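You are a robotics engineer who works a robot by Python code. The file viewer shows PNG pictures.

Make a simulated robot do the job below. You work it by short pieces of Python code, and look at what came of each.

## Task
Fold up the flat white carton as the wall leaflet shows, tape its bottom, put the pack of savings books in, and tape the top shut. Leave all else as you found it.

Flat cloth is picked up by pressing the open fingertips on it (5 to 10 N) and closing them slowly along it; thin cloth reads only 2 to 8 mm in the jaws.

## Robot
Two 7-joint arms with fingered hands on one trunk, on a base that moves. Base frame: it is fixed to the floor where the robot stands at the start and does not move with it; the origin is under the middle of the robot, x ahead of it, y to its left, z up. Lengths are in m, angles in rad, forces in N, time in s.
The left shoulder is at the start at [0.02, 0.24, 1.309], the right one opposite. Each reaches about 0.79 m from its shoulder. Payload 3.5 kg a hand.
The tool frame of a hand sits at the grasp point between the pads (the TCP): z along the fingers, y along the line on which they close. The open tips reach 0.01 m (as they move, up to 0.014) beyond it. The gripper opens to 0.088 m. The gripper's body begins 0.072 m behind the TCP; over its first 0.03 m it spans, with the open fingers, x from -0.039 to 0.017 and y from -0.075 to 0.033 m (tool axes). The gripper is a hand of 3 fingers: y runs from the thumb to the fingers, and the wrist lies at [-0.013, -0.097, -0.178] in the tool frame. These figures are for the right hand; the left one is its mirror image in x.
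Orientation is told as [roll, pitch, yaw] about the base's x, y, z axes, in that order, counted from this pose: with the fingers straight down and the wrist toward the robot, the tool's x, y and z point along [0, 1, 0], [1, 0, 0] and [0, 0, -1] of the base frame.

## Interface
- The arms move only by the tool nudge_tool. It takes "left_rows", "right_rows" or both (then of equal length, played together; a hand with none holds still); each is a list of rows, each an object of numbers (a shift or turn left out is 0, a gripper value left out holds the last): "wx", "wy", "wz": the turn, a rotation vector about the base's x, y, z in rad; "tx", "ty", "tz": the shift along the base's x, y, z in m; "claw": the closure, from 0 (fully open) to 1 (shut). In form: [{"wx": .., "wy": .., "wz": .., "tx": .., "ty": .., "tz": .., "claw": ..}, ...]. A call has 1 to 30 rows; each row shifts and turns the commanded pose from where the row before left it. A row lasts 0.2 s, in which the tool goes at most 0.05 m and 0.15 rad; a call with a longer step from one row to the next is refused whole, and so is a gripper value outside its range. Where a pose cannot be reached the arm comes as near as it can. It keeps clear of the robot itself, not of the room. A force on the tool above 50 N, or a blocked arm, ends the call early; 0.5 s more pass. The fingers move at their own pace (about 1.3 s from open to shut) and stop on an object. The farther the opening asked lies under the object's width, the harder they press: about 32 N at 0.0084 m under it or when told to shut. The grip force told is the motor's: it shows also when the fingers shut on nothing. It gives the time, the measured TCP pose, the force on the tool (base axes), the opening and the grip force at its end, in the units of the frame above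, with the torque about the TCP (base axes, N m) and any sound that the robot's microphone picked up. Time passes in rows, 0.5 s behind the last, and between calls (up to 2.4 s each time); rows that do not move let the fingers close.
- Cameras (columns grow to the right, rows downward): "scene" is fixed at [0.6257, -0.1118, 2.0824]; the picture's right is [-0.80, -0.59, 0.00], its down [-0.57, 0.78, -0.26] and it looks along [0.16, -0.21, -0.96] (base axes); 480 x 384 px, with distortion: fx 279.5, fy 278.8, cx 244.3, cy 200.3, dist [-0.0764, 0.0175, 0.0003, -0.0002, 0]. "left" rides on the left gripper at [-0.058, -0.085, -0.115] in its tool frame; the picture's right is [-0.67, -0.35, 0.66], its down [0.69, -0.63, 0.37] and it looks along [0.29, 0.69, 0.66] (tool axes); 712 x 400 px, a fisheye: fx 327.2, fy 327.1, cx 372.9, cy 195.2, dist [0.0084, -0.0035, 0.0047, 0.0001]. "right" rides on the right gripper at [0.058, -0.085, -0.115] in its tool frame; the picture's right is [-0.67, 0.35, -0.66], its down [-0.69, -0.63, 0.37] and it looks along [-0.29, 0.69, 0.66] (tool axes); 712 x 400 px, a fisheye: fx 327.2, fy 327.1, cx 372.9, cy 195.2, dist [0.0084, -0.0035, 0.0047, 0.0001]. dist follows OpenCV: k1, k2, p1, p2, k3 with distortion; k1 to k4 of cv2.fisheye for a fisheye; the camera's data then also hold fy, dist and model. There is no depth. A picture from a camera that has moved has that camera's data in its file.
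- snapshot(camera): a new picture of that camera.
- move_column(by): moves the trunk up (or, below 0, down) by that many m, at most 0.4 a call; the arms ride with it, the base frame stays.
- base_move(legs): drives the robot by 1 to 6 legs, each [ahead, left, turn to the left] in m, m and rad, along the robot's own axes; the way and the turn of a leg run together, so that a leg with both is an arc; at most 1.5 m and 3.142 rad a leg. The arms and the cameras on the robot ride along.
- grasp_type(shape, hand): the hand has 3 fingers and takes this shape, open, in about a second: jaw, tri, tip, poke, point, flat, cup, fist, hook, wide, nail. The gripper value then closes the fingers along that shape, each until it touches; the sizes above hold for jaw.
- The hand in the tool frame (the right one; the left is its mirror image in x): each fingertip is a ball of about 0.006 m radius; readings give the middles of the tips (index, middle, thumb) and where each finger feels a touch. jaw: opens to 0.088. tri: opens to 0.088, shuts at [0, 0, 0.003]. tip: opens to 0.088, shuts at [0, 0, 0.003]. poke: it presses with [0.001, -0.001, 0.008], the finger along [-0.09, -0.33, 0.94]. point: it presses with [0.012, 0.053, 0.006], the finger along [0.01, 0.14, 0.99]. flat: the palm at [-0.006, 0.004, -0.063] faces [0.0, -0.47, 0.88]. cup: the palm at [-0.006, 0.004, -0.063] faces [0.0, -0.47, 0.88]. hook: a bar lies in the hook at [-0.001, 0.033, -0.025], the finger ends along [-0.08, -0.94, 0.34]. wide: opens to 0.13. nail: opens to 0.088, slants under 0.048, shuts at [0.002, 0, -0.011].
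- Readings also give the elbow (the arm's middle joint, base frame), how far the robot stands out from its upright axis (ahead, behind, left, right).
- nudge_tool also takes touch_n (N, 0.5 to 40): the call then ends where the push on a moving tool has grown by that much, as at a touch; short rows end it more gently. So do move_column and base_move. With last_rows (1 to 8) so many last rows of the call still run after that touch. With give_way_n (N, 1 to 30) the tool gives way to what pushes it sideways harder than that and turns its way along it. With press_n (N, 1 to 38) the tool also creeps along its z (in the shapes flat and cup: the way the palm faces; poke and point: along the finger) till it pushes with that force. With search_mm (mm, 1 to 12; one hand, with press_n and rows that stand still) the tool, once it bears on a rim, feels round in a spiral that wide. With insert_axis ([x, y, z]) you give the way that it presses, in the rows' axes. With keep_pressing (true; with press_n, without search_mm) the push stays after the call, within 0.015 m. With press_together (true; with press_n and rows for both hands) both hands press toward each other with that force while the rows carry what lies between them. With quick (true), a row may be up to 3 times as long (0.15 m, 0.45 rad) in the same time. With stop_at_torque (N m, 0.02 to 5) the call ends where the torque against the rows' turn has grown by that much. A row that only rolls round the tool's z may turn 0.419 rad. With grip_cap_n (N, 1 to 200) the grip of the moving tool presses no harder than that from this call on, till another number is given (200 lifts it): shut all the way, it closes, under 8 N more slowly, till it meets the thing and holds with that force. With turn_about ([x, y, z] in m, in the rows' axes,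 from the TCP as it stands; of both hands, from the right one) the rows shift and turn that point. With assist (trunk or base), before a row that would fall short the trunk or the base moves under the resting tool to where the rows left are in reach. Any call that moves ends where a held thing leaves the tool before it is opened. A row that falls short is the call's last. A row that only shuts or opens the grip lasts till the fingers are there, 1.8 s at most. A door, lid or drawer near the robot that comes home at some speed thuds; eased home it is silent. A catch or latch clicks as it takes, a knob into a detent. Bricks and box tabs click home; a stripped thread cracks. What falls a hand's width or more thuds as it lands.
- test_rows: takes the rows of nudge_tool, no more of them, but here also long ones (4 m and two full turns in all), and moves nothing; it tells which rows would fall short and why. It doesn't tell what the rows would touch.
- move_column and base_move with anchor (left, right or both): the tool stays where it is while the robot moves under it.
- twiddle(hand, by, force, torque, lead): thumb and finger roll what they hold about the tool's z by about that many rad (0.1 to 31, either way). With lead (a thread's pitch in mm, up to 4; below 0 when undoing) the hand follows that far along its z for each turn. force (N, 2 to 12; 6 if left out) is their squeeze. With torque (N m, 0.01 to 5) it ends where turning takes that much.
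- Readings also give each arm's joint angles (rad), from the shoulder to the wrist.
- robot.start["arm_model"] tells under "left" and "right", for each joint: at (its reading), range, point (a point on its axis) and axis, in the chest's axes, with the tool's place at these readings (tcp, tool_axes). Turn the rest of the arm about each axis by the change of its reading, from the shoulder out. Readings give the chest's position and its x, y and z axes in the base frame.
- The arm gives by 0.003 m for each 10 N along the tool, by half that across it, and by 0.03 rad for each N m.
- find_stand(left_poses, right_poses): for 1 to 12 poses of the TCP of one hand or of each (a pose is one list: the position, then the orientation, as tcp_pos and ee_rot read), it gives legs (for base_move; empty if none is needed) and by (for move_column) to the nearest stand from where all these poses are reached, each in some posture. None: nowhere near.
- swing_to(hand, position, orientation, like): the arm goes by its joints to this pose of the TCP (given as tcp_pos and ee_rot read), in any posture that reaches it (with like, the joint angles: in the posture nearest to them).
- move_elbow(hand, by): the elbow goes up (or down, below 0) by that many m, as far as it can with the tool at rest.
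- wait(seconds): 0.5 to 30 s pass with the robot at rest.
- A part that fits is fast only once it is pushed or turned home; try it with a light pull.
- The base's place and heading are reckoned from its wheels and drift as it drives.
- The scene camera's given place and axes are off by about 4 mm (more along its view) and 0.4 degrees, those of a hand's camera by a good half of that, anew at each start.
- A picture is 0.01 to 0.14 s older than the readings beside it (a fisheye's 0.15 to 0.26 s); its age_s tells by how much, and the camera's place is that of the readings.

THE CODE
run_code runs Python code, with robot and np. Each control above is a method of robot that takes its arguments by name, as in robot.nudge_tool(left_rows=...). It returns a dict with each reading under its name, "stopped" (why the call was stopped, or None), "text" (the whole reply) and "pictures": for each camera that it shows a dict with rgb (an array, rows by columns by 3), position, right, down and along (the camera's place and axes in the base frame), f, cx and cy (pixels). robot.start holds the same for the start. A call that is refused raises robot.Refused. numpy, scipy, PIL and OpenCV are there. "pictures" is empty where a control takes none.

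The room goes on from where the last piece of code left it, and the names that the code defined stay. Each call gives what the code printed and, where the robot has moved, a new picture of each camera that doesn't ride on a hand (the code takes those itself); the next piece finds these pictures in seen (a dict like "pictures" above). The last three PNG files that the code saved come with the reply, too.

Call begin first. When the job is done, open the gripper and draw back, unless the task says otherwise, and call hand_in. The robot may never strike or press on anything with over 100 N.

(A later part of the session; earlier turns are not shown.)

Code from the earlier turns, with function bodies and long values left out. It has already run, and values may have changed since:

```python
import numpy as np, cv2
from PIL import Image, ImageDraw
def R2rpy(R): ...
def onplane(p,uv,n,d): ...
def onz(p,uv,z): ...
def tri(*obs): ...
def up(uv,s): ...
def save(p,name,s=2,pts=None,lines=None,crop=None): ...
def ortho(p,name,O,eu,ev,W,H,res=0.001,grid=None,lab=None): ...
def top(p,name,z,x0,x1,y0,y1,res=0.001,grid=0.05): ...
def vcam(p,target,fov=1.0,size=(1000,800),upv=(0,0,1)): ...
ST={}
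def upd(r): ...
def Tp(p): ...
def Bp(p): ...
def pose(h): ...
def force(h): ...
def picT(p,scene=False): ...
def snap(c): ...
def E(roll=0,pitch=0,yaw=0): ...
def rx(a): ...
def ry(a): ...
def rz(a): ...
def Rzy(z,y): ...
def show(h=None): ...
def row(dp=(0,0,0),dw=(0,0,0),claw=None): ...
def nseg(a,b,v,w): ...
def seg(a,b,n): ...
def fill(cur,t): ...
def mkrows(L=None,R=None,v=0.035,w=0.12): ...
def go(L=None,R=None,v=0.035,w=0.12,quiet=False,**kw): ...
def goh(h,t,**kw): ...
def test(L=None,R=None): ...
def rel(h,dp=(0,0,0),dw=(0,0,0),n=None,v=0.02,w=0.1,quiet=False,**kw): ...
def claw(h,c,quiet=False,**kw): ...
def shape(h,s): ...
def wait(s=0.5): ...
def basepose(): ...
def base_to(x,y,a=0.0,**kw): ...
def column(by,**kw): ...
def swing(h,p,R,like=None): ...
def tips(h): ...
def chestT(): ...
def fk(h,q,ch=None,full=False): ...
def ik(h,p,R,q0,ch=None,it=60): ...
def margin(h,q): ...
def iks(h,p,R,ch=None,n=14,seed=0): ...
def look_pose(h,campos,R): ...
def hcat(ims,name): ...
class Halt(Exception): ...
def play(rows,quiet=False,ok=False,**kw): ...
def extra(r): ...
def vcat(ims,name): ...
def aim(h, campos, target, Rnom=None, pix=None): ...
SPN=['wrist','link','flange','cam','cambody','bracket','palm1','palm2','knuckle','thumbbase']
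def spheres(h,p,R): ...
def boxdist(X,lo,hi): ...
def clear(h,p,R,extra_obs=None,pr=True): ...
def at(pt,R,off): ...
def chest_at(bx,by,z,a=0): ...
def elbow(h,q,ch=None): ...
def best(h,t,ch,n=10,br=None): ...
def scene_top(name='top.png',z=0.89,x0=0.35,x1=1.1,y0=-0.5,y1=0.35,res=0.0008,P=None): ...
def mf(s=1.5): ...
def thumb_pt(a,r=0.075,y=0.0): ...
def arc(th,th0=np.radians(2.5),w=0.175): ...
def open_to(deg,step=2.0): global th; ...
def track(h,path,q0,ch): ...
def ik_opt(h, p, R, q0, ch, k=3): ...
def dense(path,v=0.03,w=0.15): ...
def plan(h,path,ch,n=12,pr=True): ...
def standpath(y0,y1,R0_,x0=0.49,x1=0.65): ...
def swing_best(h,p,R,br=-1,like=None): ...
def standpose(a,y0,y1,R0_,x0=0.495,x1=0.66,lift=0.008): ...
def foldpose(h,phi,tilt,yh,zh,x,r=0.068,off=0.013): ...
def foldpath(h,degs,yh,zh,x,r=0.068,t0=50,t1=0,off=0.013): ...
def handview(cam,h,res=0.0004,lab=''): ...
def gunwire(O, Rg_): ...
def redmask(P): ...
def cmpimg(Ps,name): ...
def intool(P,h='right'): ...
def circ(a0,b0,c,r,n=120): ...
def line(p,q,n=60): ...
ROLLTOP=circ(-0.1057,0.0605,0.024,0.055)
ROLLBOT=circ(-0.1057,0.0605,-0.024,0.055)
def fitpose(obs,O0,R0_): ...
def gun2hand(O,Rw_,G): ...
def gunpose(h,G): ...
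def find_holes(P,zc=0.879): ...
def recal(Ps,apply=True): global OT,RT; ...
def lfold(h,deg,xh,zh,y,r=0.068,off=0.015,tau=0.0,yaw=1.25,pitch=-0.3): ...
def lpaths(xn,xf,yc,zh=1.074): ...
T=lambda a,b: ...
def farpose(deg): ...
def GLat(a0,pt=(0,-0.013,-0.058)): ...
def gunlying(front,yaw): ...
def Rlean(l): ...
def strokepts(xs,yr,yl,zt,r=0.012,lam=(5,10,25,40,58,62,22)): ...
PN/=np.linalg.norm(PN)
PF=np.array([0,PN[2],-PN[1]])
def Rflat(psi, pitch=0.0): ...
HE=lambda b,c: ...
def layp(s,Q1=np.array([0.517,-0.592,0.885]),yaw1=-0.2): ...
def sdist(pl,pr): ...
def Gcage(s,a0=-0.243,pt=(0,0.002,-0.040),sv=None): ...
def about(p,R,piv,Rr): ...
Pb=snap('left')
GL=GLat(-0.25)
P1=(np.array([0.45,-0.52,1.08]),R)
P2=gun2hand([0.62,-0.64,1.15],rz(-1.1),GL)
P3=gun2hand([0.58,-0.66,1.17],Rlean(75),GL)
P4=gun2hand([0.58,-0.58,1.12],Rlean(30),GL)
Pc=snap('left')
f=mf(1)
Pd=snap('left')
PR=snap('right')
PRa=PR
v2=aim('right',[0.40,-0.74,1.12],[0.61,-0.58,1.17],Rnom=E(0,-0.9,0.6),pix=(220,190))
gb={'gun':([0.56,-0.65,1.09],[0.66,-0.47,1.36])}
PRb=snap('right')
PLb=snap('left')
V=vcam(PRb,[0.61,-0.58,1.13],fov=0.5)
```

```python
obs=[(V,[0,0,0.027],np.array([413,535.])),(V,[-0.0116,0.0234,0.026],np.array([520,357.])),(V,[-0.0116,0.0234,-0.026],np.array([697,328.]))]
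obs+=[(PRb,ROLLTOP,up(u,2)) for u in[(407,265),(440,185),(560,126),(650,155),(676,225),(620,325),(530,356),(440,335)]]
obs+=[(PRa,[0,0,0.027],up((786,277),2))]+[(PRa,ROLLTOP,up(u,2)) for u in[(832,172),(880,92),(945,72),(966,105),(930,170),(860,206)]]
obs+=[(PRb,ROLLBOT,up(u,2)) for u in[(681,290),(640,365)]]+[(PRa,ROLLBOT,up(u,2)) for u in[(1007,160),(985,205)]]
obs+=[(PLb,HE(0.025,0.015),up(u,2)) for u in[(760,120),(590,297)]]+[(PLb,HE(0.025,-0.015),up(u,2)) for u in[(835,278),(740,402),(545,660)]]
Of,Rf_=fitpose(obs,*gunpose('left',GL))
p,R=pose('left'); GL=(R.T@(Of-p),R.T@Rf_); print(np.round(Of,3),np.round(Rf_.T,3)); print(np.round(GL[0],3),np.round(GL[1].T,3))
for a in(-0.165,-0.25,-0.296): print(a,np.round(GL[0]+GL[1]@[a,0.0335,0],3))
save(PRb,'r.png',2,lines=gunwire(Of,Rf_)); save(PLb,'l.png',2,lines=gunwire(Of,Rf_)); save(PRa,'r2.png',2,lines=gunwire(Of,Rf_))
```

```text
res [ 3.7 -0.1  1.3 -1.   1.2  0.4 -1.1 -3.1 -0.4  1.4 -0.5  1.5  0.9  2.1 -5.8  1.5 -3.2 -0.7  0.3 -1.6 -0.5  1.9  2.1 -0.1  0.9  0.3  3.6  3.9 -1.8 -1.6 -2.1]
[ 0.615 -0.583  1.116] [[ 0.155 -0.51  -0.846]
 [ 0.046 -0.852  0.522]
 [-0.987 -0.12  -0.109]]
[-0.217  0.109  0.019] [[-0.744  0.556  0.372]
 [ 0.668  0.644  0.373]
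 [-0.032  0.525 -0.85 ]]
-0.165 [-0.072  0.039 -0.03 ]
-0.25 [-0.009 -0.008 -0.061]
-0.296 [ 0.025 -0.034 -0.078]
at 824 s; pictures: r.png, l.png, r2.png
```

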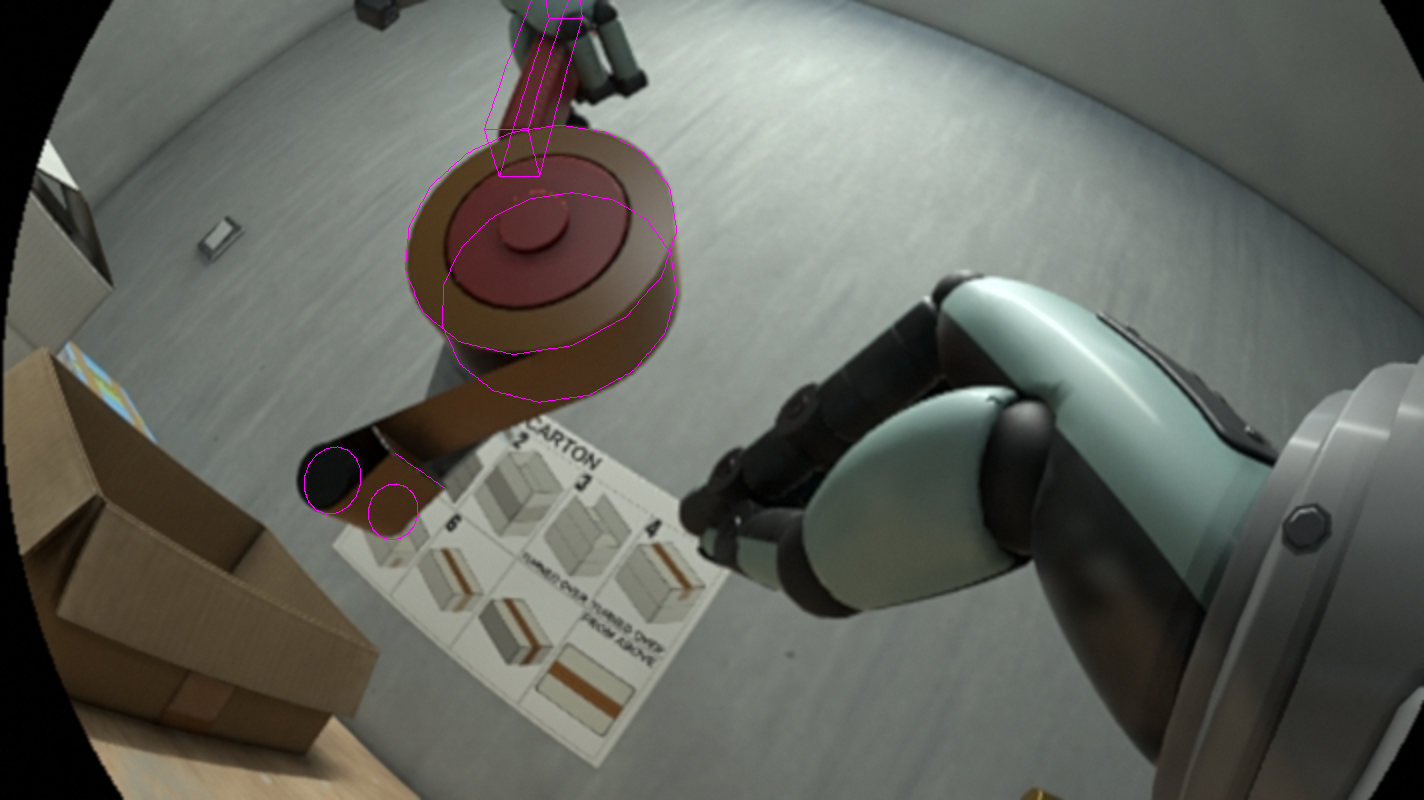

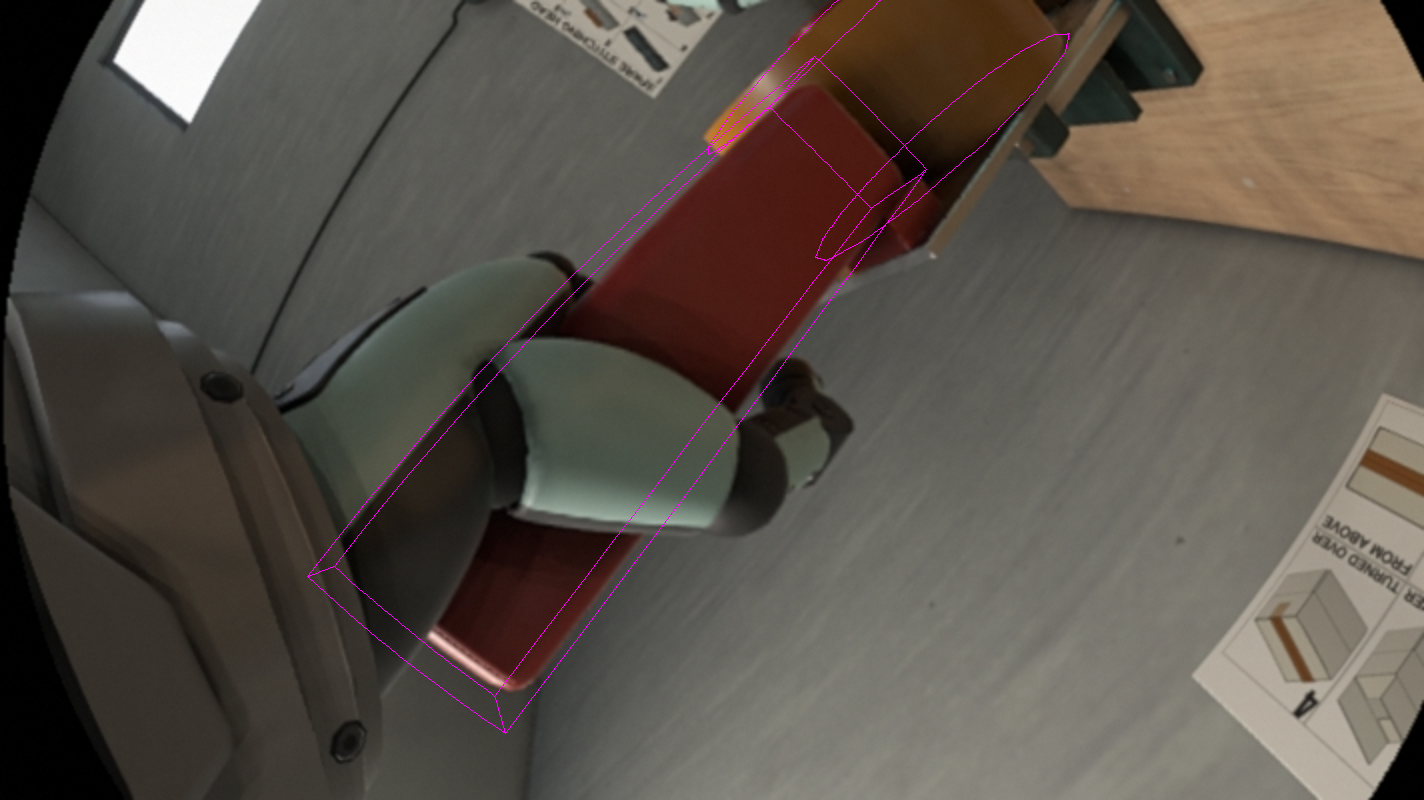

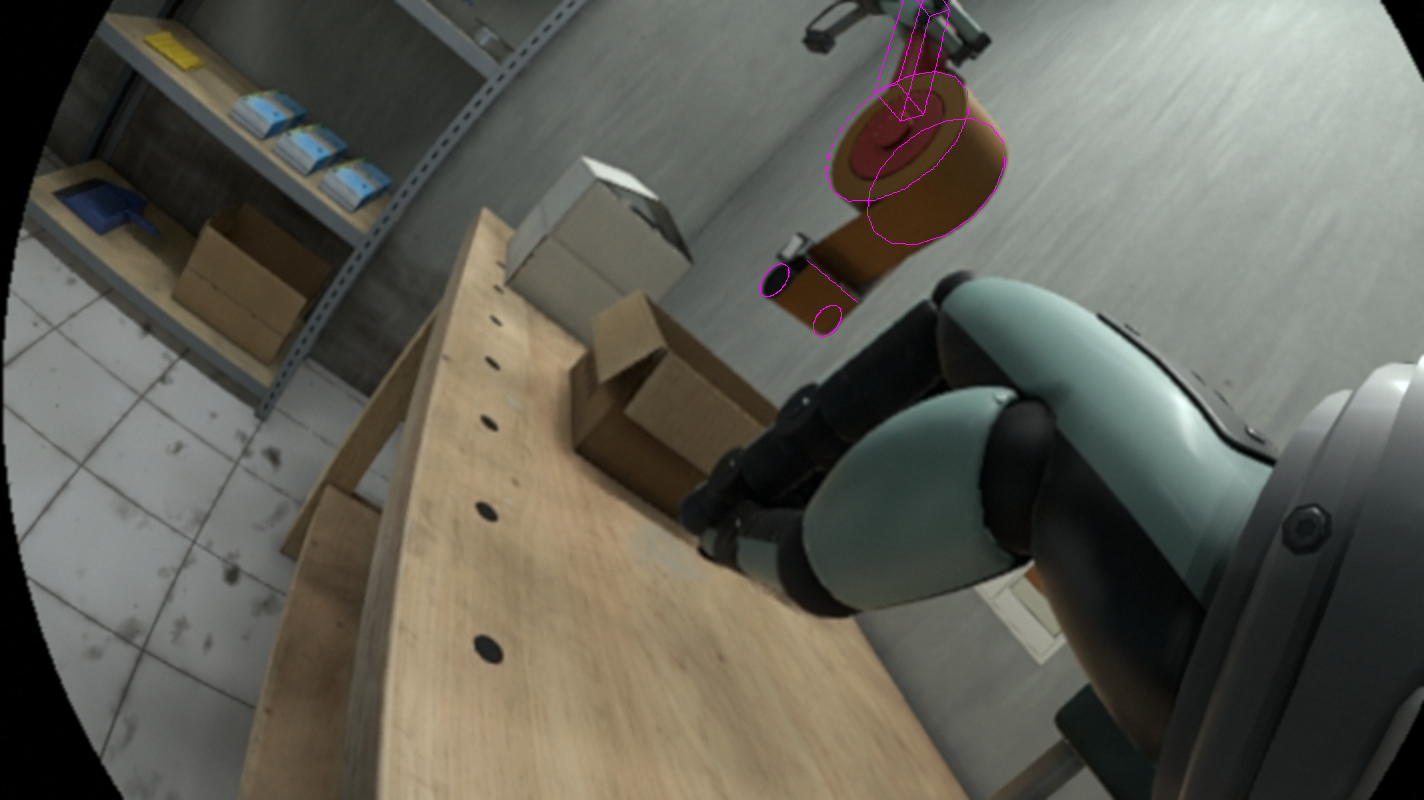

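```python
go(L=gun2hand([0.57,-0.60,1.15],Rlean(30),GL),R=(np.array([0.44,-0.88,1.17]),E(0,-0.7,0.6)),v=0.03,w=0.1)
column(0.035)
base_to(0.0,-0.02,0)
show(); print(gunpose('left',GL)[0])
PL=snap('left'); PR=snap('right'); save(PR,'r.png',2); cmpimg([PLb,PL],'c.png')
```

```text
>> left_touch: [[-0.0041, -0.0119, -0.0393], [0.0054, -0.0091, -0.0389], [-0.0123, -0.0202, -0.0453]]
left p [ 0.6179 -0.5449  1.3824] rpy [ 1.431  0.163 -2.131] F [-0.1 -0.6 -3.3] M [ 0.23 -0.19  0.01] w 0.0 g 0.0 fist q [ 1.28  1.02 -0.82  1.34 -1.    0.96  0.39]
right p [ 0.4396 -0.8787  1.1714] rpy [-0.003 -0.697  0.596] F [ 0.3  0.6 -0.2] M [ 0.03 -0.01  0.01] w 0.0 g 10.1 jaw q [ 0.09  0.54  0.05  2.3   1.21 -1.1   0.16]
   >> left_touch: [[-0.0027, -0.0124, -0.0385], [0.005, -0.0092, -0.0398], [-0.0112, -0.0191, -0.0446]]
chest [-0.0246 -0.6824  1.3663] [-0.441, 0.014]
   >> left_touch: [[-0.0029, -0.0122, -0.0388], [0.0055, -0.009, -0.0386], [-0.0116, -0.0201, -0.0448]] | stops so far: 1 | stopped in leg 1: the robot was blocked (left hand on something outside, ahead, 1.43 m up); the commanded pose is now the measured one
base (array([ 0.0006, -0.646 ]), np.float64(0.0029689471465239314)) [0.618, 0.257, 0.495, 0.563]
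left p [ 0.6184 -0.5084  1.4157] rpy [ 1.432  0.18  -2.133] F [ 0.5  0.2 -3. ] M [ 0.19 -0.17 -0.03] w 0.0 g 0.0 fist q [ 1.27  1.01 -0.81  1.33 -1.02  0.96  0.38]
right p [ 0.4385 -0.843   1.2063] rpy [ 0.    -0.698  0.596] F [0.2 0.5 0. ] M [0.02 0.01 0.01] w 0.0 g 9.8 jaw q [ 0.12  0.97 -0.18  2.29  0.96 -0.69  0.45]
[ 0.5726 -0.5602  1.1817]
at 833 s; pictures: scene, r.png, c.png
```

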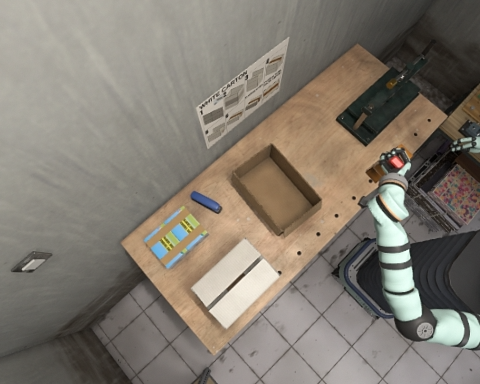

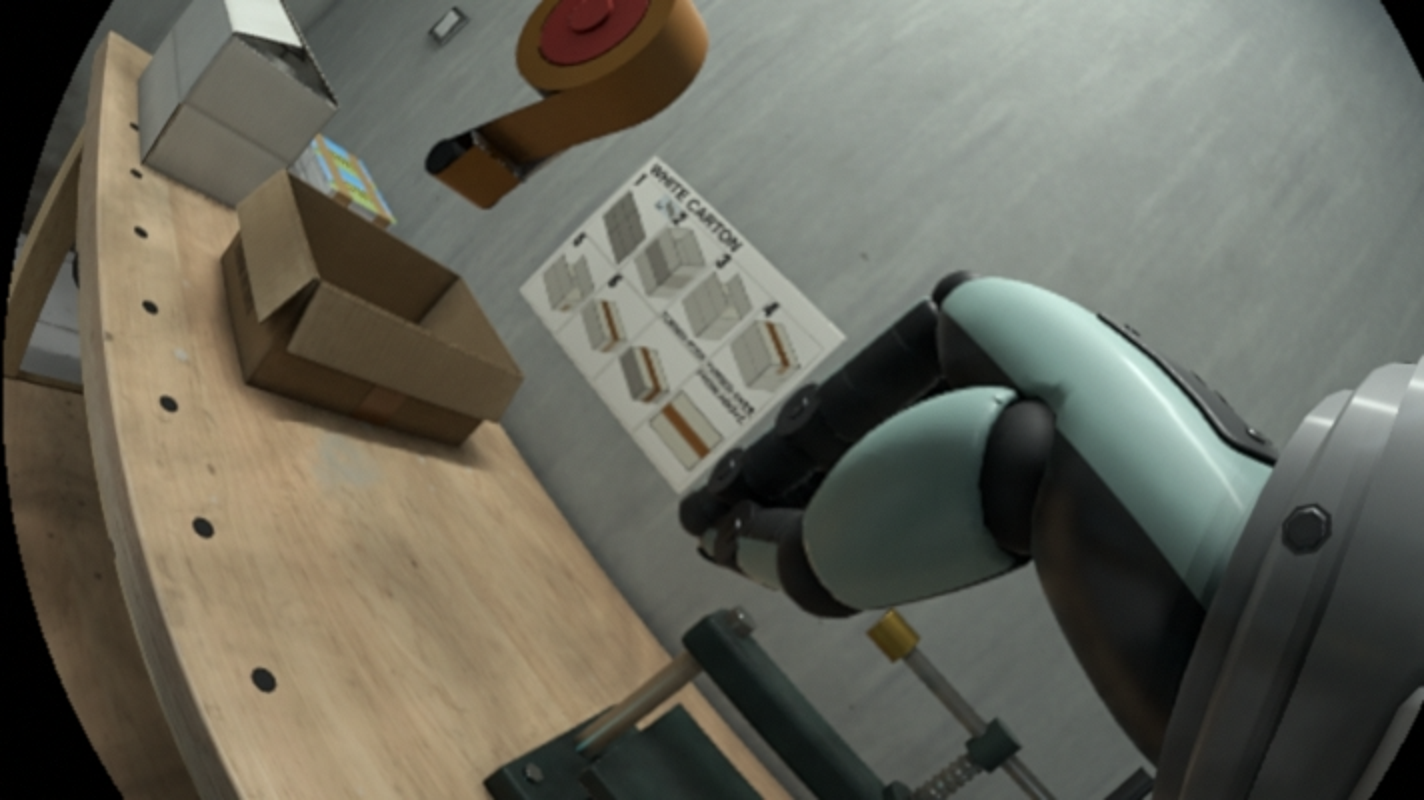

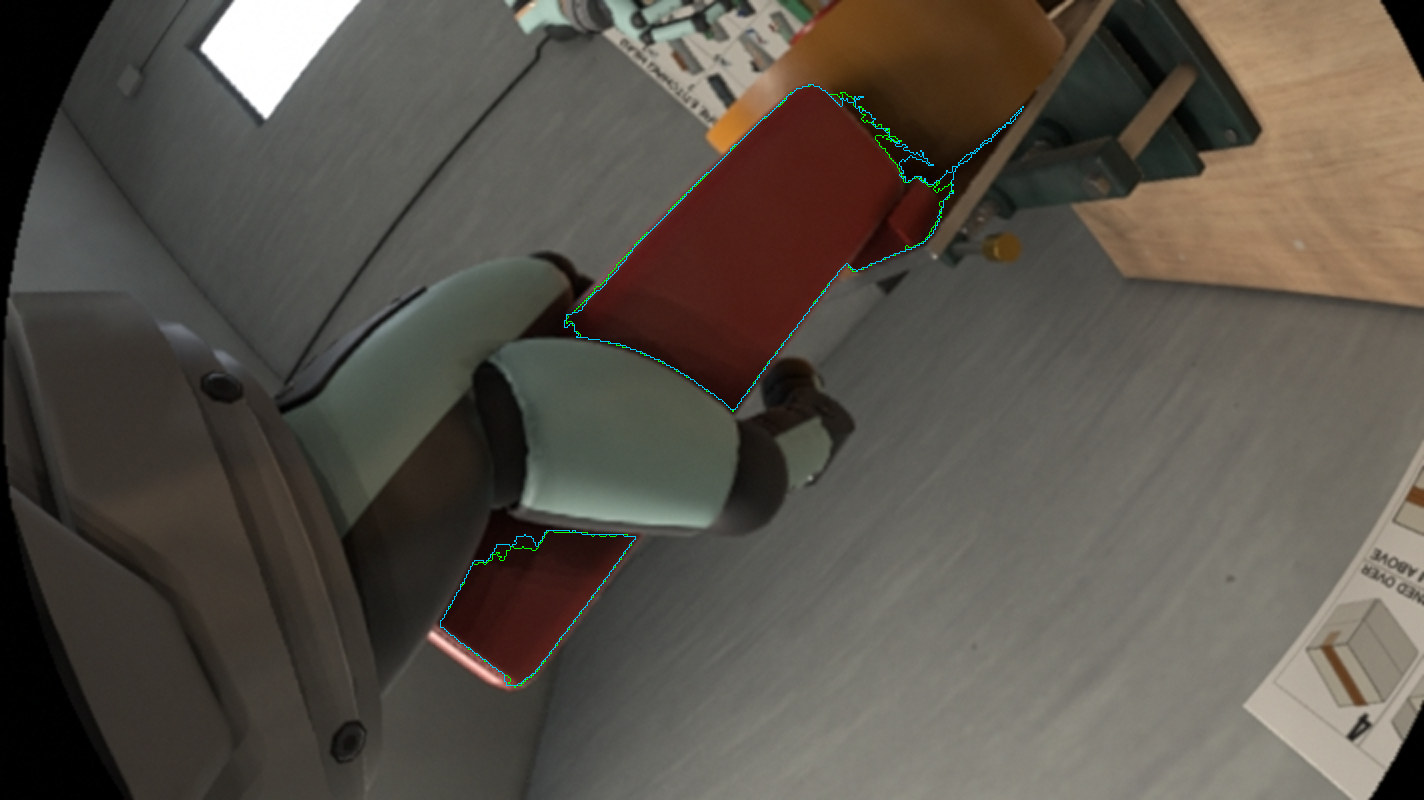

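```python
tg=gun2hand([0.57,-0.60,0.915],Rlean(25),GL)
test(L=[tg])
go(L=tg,v=0.03,quiet=True)
Pa=snap('left')
claw('left',1.0,grip_cap_n=200); ST['left_touch']=None; f=mf(1); print(np.round(f[0],1),ST['left_moment'],ST['left_fingertips'],ST['left_touch'],ST['left_grip_force'],ST['left_width'])
Pb=snap('left'); cmpimg([PLb,Pa,Pb],'c.png')
```

```text
TEST 3 every row is in reach
left fingertips at the last pose, as now bent (base frame): [[0.473, -0.655, 1.159], [0.467, -0.665, 1.169], [0.476, -0.68, 1.132]]
   >> left_mean force: [0.02, 0.0, 0.02] | left_touch: [[-0.0035, -0.0119, -0.039], [0.0054, -0.0094, -0.039], [-0.012, -0.0195, -0.0437]] | right_mean force: [0.13, 0.0, -0.04] | stops so far: 1
left p [ 0.6186 -0.5639  1.1535] rpy [ 1.392  0.228 -2.14 ] F [0.3 0.5 0.1] M [ 0.12 -0.23  0.03] w 0.0 g 0.1 fist q [ 0.9   0.7  -0.87  1.24 -1.05  0.74  0.03]
[ 0.2  0.4 -0. ] [0.08, -0.22, -0.01] [[-0.0035, -0.0126, -0.0381], [0.0087, -0.0048, -0.0367], [-0.0226, 0.0078, -0.0145]] [[-0.0031, -0.0125, -0.0394], [0.0055, -0.0084, -0.0394], [-0.0125, -0.0199, -0.0441]] 0.0 0.0
at 845 s; pictures: scene, c.png
```

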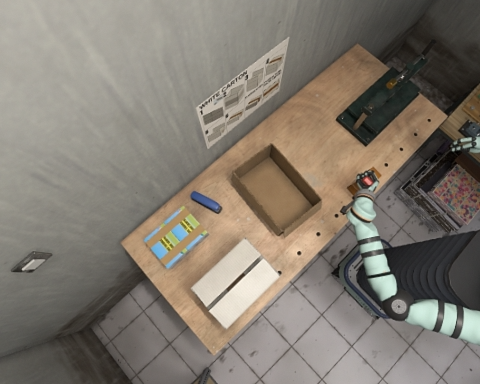

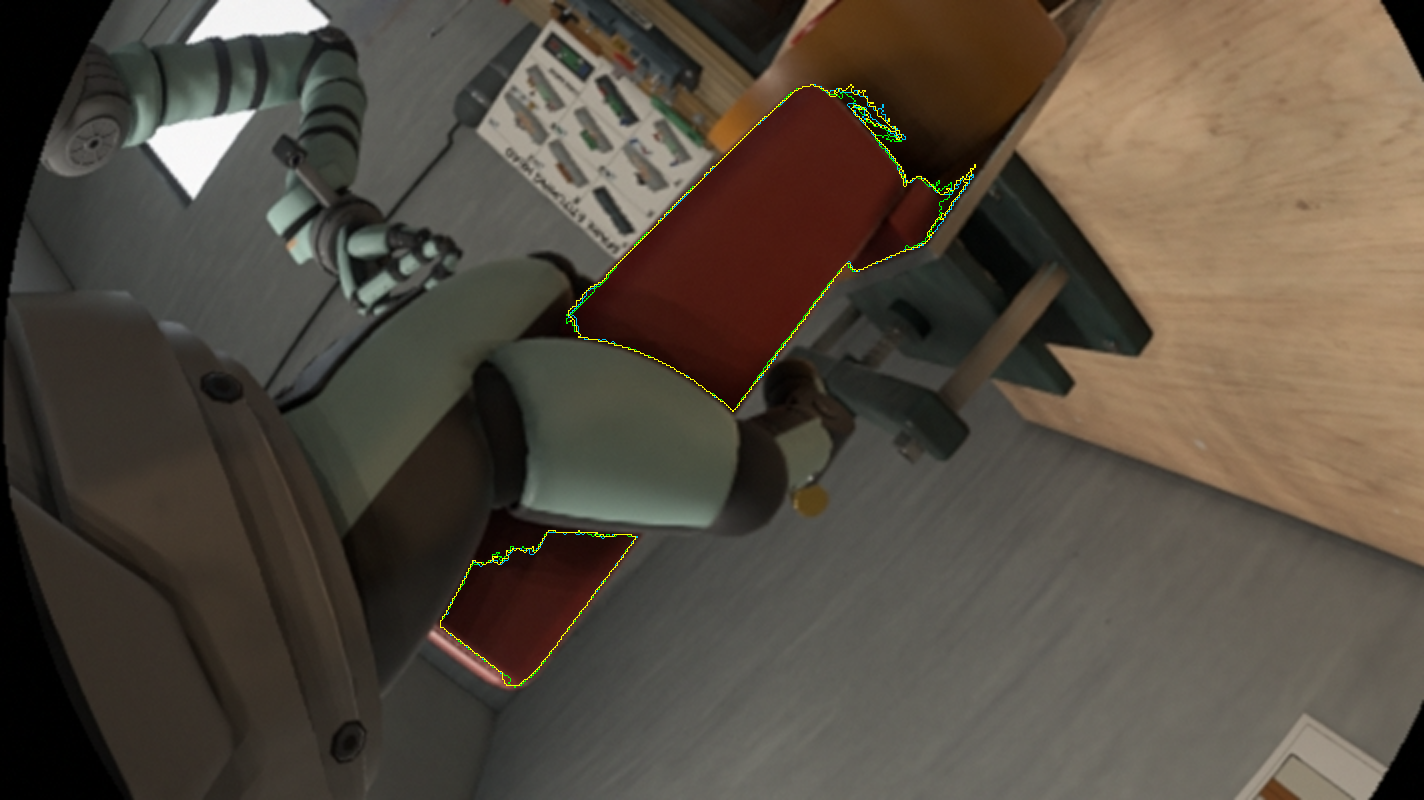

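```python
go(L=gun2hand([0.57,-0.60,0.96],Rlean(25),GL),v=0.02,quiet=True); print(np.round(mf(1)[0],1),ST['left_moment'])
pth=[gun2hand([0.57,-0.58,1.12],Rlean(20),GL),gun2hand([0.56,-0.29,1.12],Rlean(12),GL)]
test(L=pth)
go(L=pth,v=0.035,quiet=True); print(np.round(mf(0.5)[0],1),ST['left_moment'])
base_to(0.03,-0.30,0,anchor='left'); show(); print(gunpose('left',GL)[0])
```

```text
[ 0.1 -0.1 -4. ] [0.11, -0.23, 0.01]
TEST 5 every row is in reach
left fingertips at the last pose, as now bent (base frame): [[0.52, -0.407, 1.372], [0.515, -0.417, 1.378], [0.525, -0.424, 1.34]]
[-0.3 -0.1 -4.3] [0.01, -0.17, 0.03]
   >> left_touch: [[-0.0028, -0.012, -0.0393], [0.0057, -0.0093, -0.0387], [-0.0116, -0.0197, -0.0446]] | stops so far: 1
base (array([ 0.0299, -0.2928]), np.float64(-0.00703105285347605)) [0.575, 0.257, 0.427, 0.563]
left p [ 0.6075 -0.313   1.3606] rpy [ 1.252  0.423 -2.198] F [-0.3 -0.1 -4.3] M [ 0.05 -0.16 -0.01] w 0.0 g 0.0 fist q [ 1.52  0.84 -1.16  1.56 -1.49  0.74  1.02]
right p [ 0.4671 -0.4979  1.2052] rpy [-0.001 -0.699  0.581] F [ 0.5 -0.3  0.5] M [ 0.02  0.01 -0.03] w 0.0 g 10.2 jaw q [ 0.12  0.97 -0.18  2.29  0.96 -0.69  0.45]
[ 0.56   -0.2935  1.1221]
at 862 s; pictures: scene
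```

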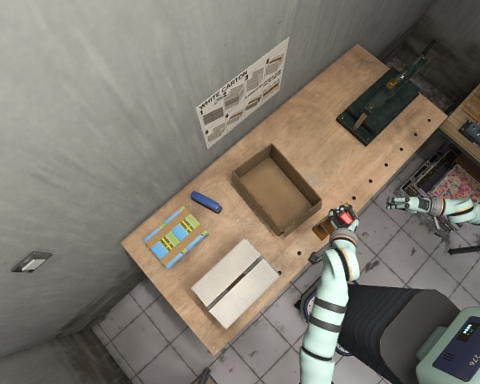

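```python
go(L=gun2hand([0.62,-0.12,1.14],Rlean(15),GL),R=(np.array([0.43,-0.60,1.13]),E(0,-0.6,0.6)),v=0.03,quiet=True)
PR=snap('right'); save(PR,'r0.png',2)
base_to(0.12,0.0,0,anchor='left'); show(); print(gunpose('left',GL)[0])
PL=snap('left'); PR=snap('right'); save(PR,'r.png',2); cmpimg([PLb,PL],'c.png')
```

```text
>> left_touch: [[-0.0029, -0.0118, -0.0388], [0.0049, -0.009, -0.0383], [-0.0122, -0.0199, -0.0446]] | stops so far: 1
base (array([ 0.1214, -0.0086]), np.float64(-0.01903105285347606)) [0.543, 0.249, 0.35, 0.608]
left p [ 0.6626 -0.137   1.3769] rpy [ 1.282  0.38  -2.174] F [-0.1 -0.2 -4. ] M [ 0.06 -0.18  0.01] w 0.0 g 0.2 fist q [ 1.68  0.64 -1.26  1.54 -1.73  0.61  1.48]
right p [ 0.5189 -0.318   1.1296] rpy [ 0.001 -0.6    0.598] F [-0.4 -0.7 -0.8] M [-0.04 -0.03 -0.03] w 0.0 g 10.4 jaw q [-0.04  1.55 -0.47  2.13  1.22  0.1  -0.01]
[ 0.6143 -0.1303  1.1378]
at 874 s; pictures: scene, r0.png, r.png, c.png
```

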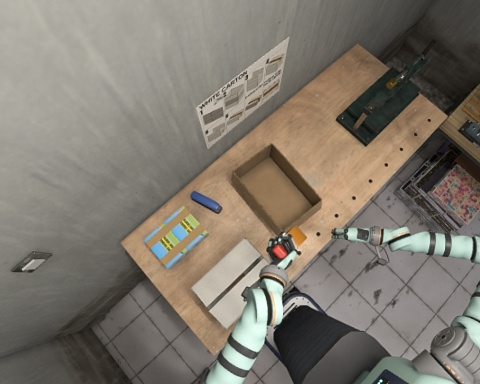

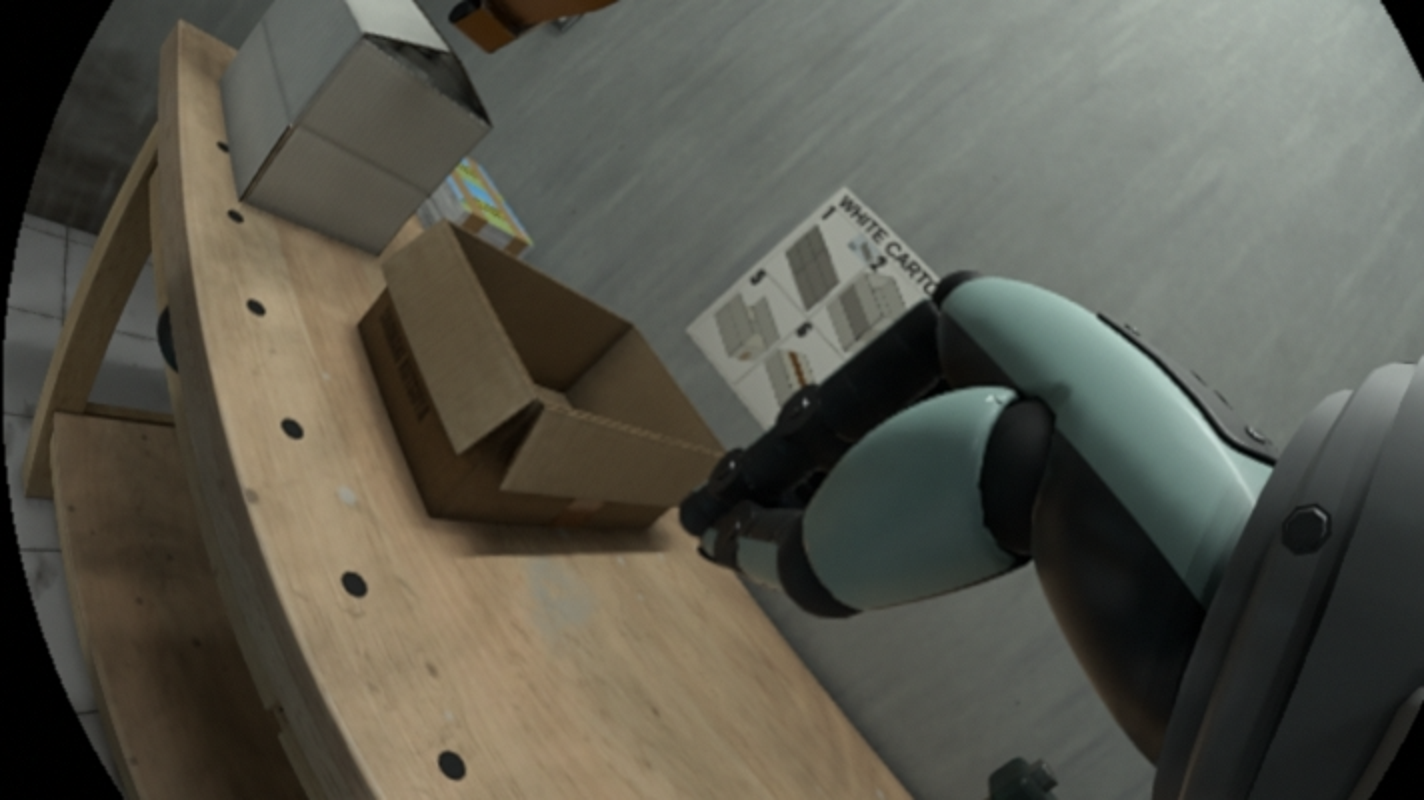

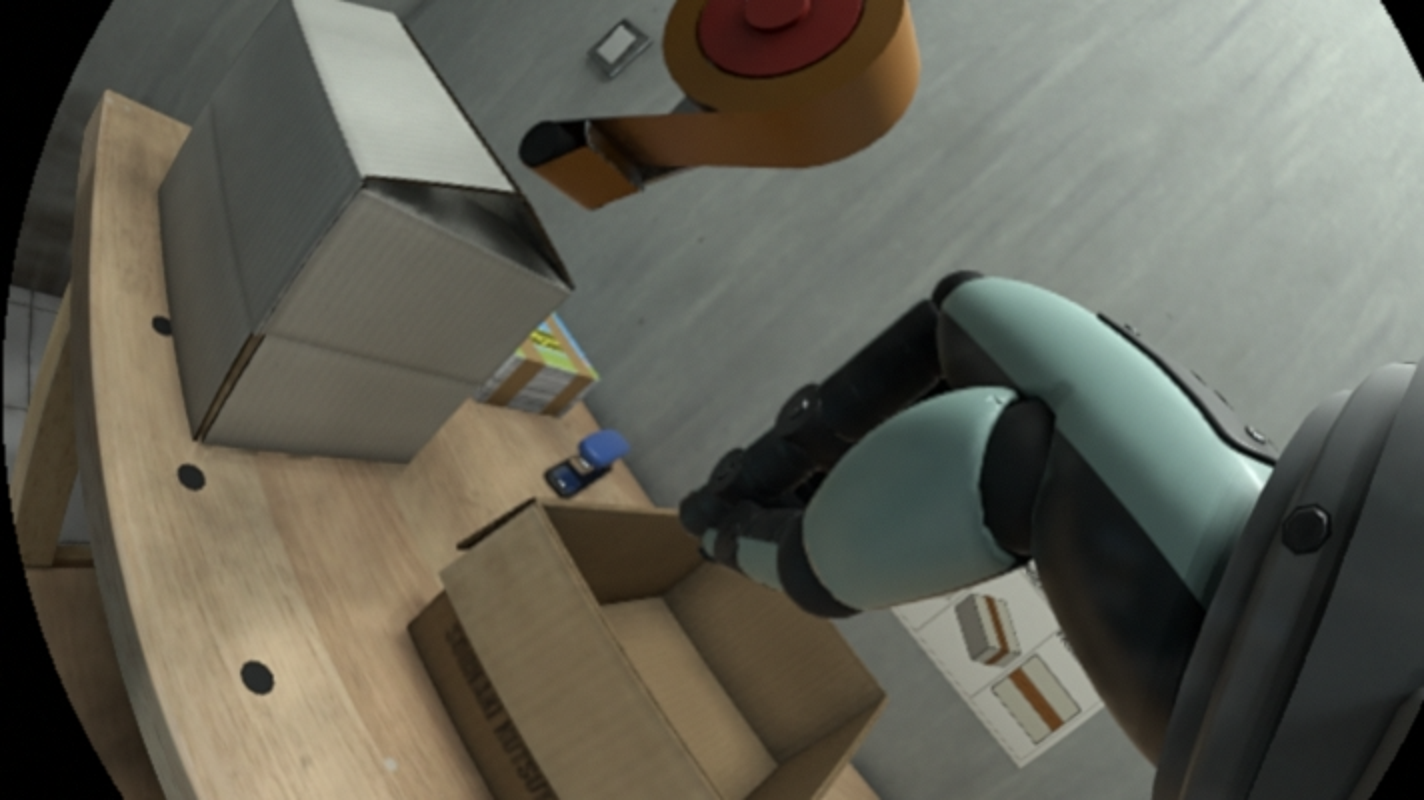

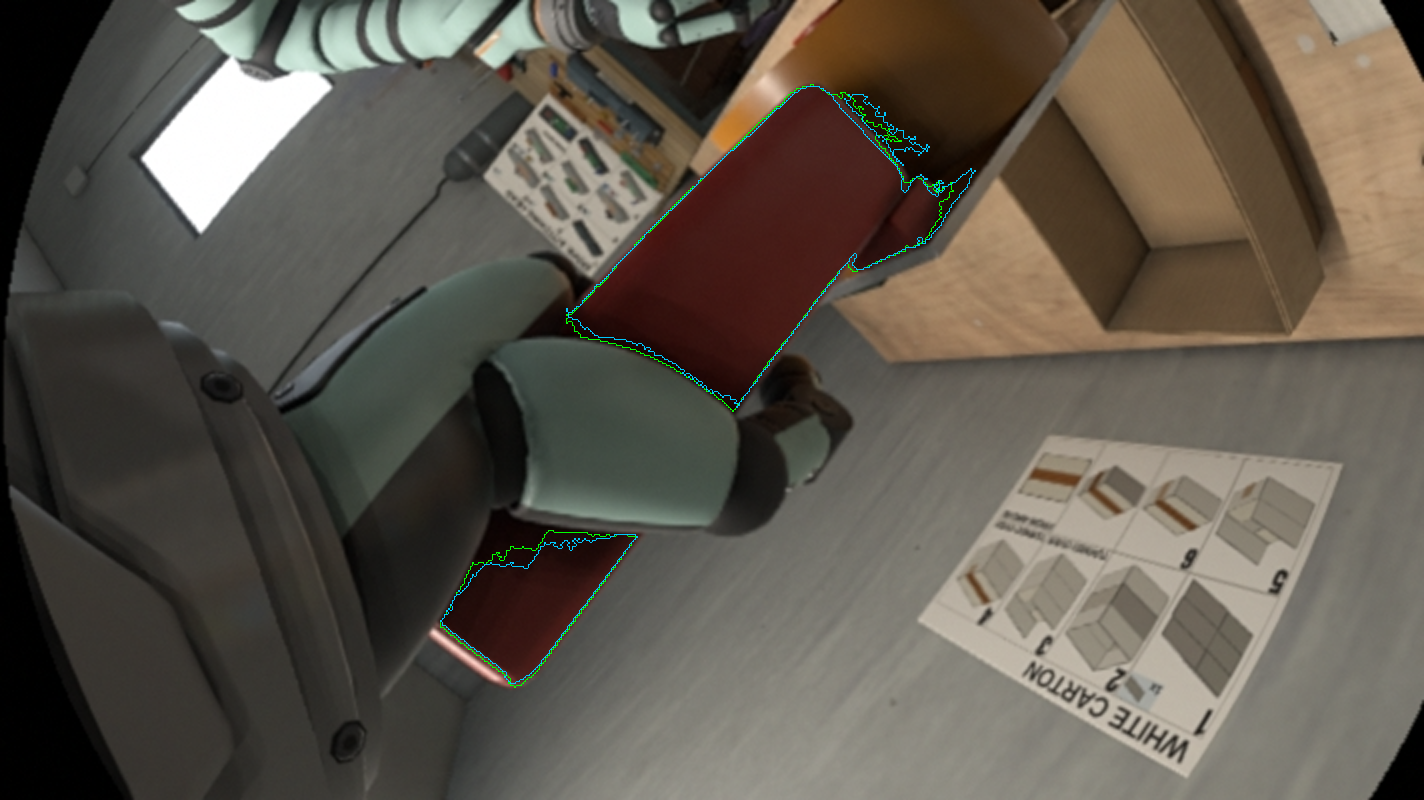

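```python
recal([PR])
PR=snap('right')
def boxwire(x0,x1,y0,y1,z0,z1):
    L=[]
    for z in(z0,z1):
        c=[np.array([x0,y0,z]),np.array([x1,y0,z]),np.array([x1,y1,z]),np.array([x0,y1,z])]; L+=[(c[i],c[(i+1)%4]) for i in range(4)]
    for x in(x0,x1):
        for y in(y0,y1): L.append((np.array([x,y,z0]),np.array([x,y,z1])))
    return L
for uv,z in(((364,181),1.074),((573,288),1.074),((262,337),0.971),((478,385),0.971),((200,441),0.879),((408,463),0.879)): print(uv,np.round(onz(PR,up(uv,2),z),4))
save(PR,'r.png',2,lines=boxwire(0.546,0.734,-0.092,0.172,0.971,1.0745)+gunwire(*gunpose('left',GL)))
```

```text
holes [[0.541, 0.003], [0.54, -0.118], [0.539, -0.239]] rot 0.0084 shift at holes [0.0047 0.0026] resid 0.001
(364, 181) [ 0.5499 -0.0961  1.074 ]
(573, 288) [ 0.7271 -0.1004  1.074 ]
(262, 337) [ 0.5553 -0.0939  0.971 ]
(478, 385) [ 0.7352 -0.0928  0.971 ]
(200, 441) [ 0.5577 -0.0883  0.879 ]
(408, 463) [ 0.7359 -0.0915  0.879 ]
at 876 s; pictures: r.png
```

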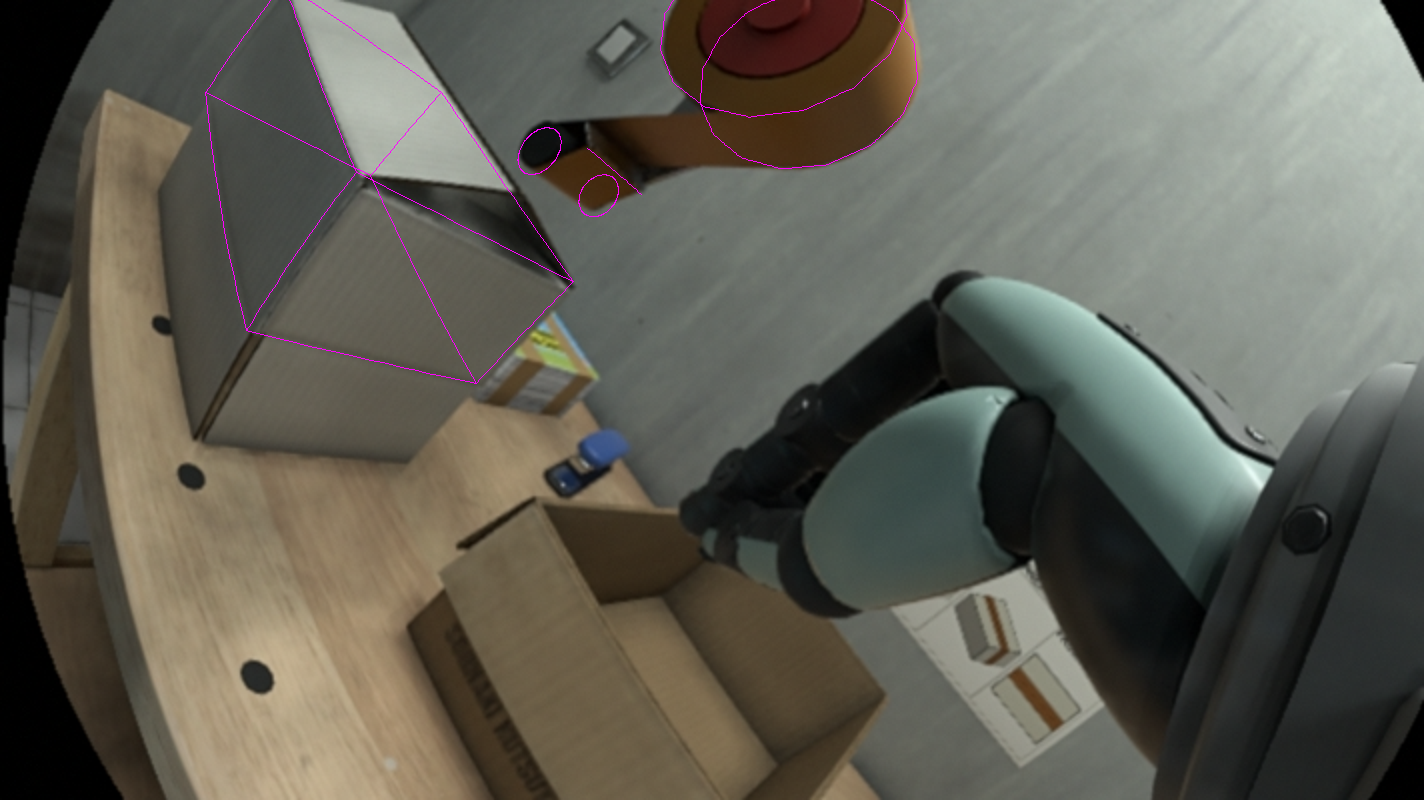

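```python
shape('right','flat'); print(ST['right_fingertips'])
FT=np.array(ST['right_fingertips']); palm=np.array([-0.006,0.004,-0.063])
for t in list(FT)+[np.array([0.058,-0.085,-0.115]),np.array([-0.013,-0.097,-0.178])]: print(np.round([(t-palm)[0],(t-palm)@PF,(t-palm)@PN],4))
XS,YR,YL,ZTOP=0.642,-0.093,0.171,1.0745
S=strokepts(XS,YR,YL,ZTOP,lam=(0,8,22,38,58,62,22)); path=[gun2hand(O,R,GL) for O,R in S]
ch=chest_at(0.122,-0.005,1.366)
resL=plan('left',[pose('left')]+path,ch,n=6)
tipc=(FT[0]+FT[1])/2
for psi,pit,y in((0.3,0.08,0.03),(0.6,0.08,0.04),(0.3,0.08,0.06)):
    pr=at([XS+0.02,y,ZTOP+0.007],Rflat(psi,pit),tipc); print(psi,[sdist(pl,pr) for pl in path[:3]])
    plan('right',[pr],ch,n=5)
print(SPN)
```

```text
>> left_touch: [[-0.0036, -0.0124, -0.0391], [0.0052, -0.009, -0.0387], [-0.0115, -0.0198, -0.0432]] | stops so far: 1
[[0.0106, 0.0772, -0.016], [-0.0101, 0.0841, -0.0108], [0.0376, 0.0436, -0.0369]]
[0.0166 0.0867 0.007 ]
[-0.0041  0.0952  0.0083]
[0.0436 0.0472 0.0044]
[ 0.064  -0.103  -0.0039]
[-0.007  -0.1433 -0.0539]
left 0.63 [ 1.72  0.61 -1.3   1.5  -1.69  0.57  1.49] -> [ 0.79  1.13 -0.65  1.54 -1.07  0.98  0.12] elb [0.45 0.28 1.46] [0.32 0.48 1.3 ]
left 0.55 [ 2.17  0.58 -1.97  1.5   0.3   0.15  0.17] -> [ 0.77  1.12 -0.62  1.54 -1.11  0.99  0.13] elb [0.41 0.23 1.57] [0.32 0.47 1.3 ]
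left 0.35 [ 1.27  0.24 -0.54  1.49  1.45 -1.31 -1.34] -> [ 0.62  0.57  0.1   1.53  2.09 -1.69 -2.  ] elb [0.45 0.22 1.31] [0.34 0.38 1.19]
0.3 [(np.float64(0.144), 'wrist', 'wrist'), (np.float64(0.175), 'knuckle', 'wrist'), (np.float64(0.169), 'knuckle', 'wrist')]
right 0.72 [ 0.61  0.38 -1.02  1.79  0.19 -1.31  1.46] -> [ 0.61  0.38 -1.02  1.79  0.19 -1.31  1.46] elb [ 0.33 -0.31  1.14] [ 0.33 -0.31  1.14]
right 0.72 [ 0.77  0.46 -1.21  1.8   0.25 -1.35  1.69] -> [ 0.77  0.46 -1.21  1.8   0.25 -1.35  1.69] elb [ 0.37 -0.33  1.18] [ 0.37 -0.33  1.18]
right 0.21 [ 0.86  0.49 -1.31  1.8   2.66  1.37 -2.11] -> [ 0.86  0.49 -1.31  1.8   2.66  1.37 -2.11] elb [ 0.39 -0.33  1.2 ] [ 0.39 -0.33  1.2 ]
0.6 [(np.float64(0.109), 'knuckle', 'wrist'), (np.float64(0.141), 'knuckle', 'wrist'), (np.float64(0.151), 'knuckle', 'wrist')]
right 0.74 [ 0.74  0.57 -1.12  1.77  0.32 -0.89  1.23] -> [ 0.74  0.57 -1.12  1.77  0.32 -0.89  1.23] elb [ 0.36 -0.36  1.19] [ 0.36 -0.36  1.19]
right 0.74 [ 0.88  0.63 -1.3   1.78  0.26 -0.88  1.46] -> [ 0.88  0.63 -1.3   1.78  0.26 -0.88  1.46] elb [ 0.39 -0.36  1.22] [ 0.39 -0.36  1.22]
right 0.15 [ 1.5   0.56 -2.06  1.77  2.71  0.94 -1.21] -> [ 1.5   0.56 -2.06  1.77  2.71  0.94 -1.21] elb [ 0.45 -0.3   1.37] [ 0.45 -0.3   1.37]
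0.3 [(np.float64(0.146), 'wrist', 'wrist'), (np.float64(0.178), 'cambody', 'wrist'), (np.float64(0.172), 'knuckle', 'wrist')]
right 0.78 [ 0.84  0.38 -1.26  1.72  0.27 -1.39  1.75] -> [ 0.84  0.38 -1.26  1.72  0.27 -1.39  1.75] elb [ 0.38 -0.3   1.19] [ 0.38 -0.3   1.19]
right 0.69 [ 0.64  0.29 -1.04  1.72  0.18 -1.34  1.48] -> [ 0.64  0.29 -1.04  1.72  0.18 -1.34  1.48] elb [ 0.34 -0.29  1.14] [ 0.34 -0.29  1.14]
right 0.24 [ 0.84  0.38 -1.26  1.72  2.63  1.39 -2.18] -> [ 0.84  0.38 -1.26  1.72  2.63  1.39 -2.18] elb [ 0.38 -0.3   1.19] [ 0.38 -0.3   1.19]
['wrist', 'link', 'flange', 'cam', 'cambody', 'bracket', 'palm1', 'palm2', 'knuckle', 'thumbbase']
at 879 s; pictures: scene
```

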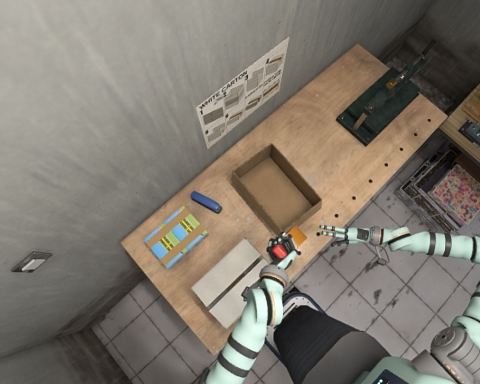

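```python
nrm=np.cross(FT[1]-FT[0],FT[2]-FT[0]); nrm/=np.linalg.norm(nrm); nrm*=np.sign(nrm@PN); fd=PF-nrm*(PF@nrm); fd/=np.linalg.norm(fd)
def Rtri(psi,pitch=0.0):
    Wd=rz(psi)@ry(pitch); f=Wd@[1,0,0]; n=Wd@[0,0,-1.]
    return np.c_[f,n,np.cross(f,n)]@np.c_[fd,nrm,np.cross(fd,nrm)].T
TM=(FT[0]+FT[2])/2+nrm*0.006     # contact-plane point between index and thumb
def flatpose(x,y,z,psi=0.3,pitch=0.0): return at([x,y,z],Rtri(psi,pitch),TM)
hp=flatpose(XS,0.055,ZTOP); print([np.round(hp[0]+hp[1]@t,3) for t in FT]); clear('right',*hp,extra_obs={'box':([0.546,-0.093,0.88],[0.734,0.171,ZTOP])})
pR=[flatpose(0.58,-0.22,1.13,0.4,0.1),flatpose(0.60,-0.05,1.135,0.3,0.05),flatpose(XS,0.055,1.13)]
gL=gun2hand([0.66,-0.09,1.22],Rlean(20),GL)
plan('right',[pose('right')]+pR+[hp],ch,n=4); test(L=[gL]); test(R=pR+[hp])
```

```text
[array([0.665, 0.048, 1.08 ]), array([0.679, 0.031, 1.08 ]), array([0.619, 0.062, 1.08 ])]
clear right [(-0.018, 'box', 'thumbbase'), (0.177, 'table', 'thumbbase'), (0.196, 'brown', 'flange')]
right 0.28 [-0.13  1.5  -0.35  2.1   0.47  0.07  0.73] -> [ 0.74  0.41 -1.23  1.7   0.05 -1.28  1.7 ] elb [ 0.15 -0.55  1.33] [ 0.36 -0.31  1.17]
right 0.24 [ 0.68  1.74 -1.37  2.14  1.38  0.44 -0.24] -> [ 0.76  0.41 -1.25  1.7   2.48  1.29 -2.14] elb [ 0.2  -0.54  1.41] [ 0.37 -0.31  1.17]
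TEST 1 every row is in reach
left fingertips at the last pose, as now bent (base frame): [[0.667, -0.199, 1.467], [0.661, -0.21, 1.475], [0.671, -0.223, 1.437]]
TEST 5 every row is in reach
right fingertips at the last pose, as now bent (base frame): [[0.67, -0.107, 1.081], [0.68, -0.127, 1.081], [0.63, -0.082, 1.083]]
at 879 s; pictures: scene
```

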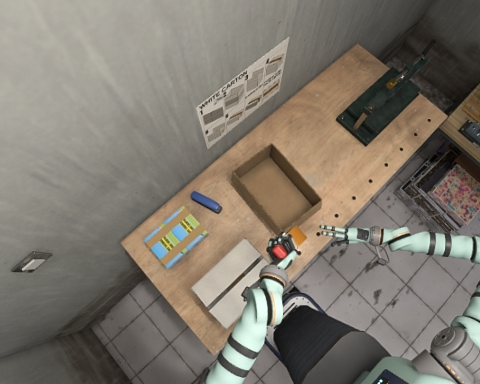

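```python
go(L=gL,v=0.025,quiet=True)
go(R=pR,v=0.025,w=0.09)
PR=snap('right'); PL=snap('left'); save(PR,'r.png',2,lines=boxwire(0.549,0.735,YR,YL,0.971,ZTOP)+[(np.array([XS,YR,ZTOP]),np.array([XS,YL,ZTOP]))]); save(PL,'l.png',2)
```

```text
>> left_touch: [[-0.0034, -0.0115, -0.039], [0.0058, -0.009, -0.0389], [-0.0115, -0.0206, -0.0438]] | stops so far: 1
right p [0.6111 0.0176 1.0836] rpy [-0.062 -0.522  0.326] F [-0.2  0.4  0. ] M [ 0.02 -0.04 -0.02] w 0.0 g 0.0 flat q [ 0.48  0.18 -0.8   1.81  0.04 -1.28  1.13]
at 885 s; pictures: scene, r.png, l.png
```

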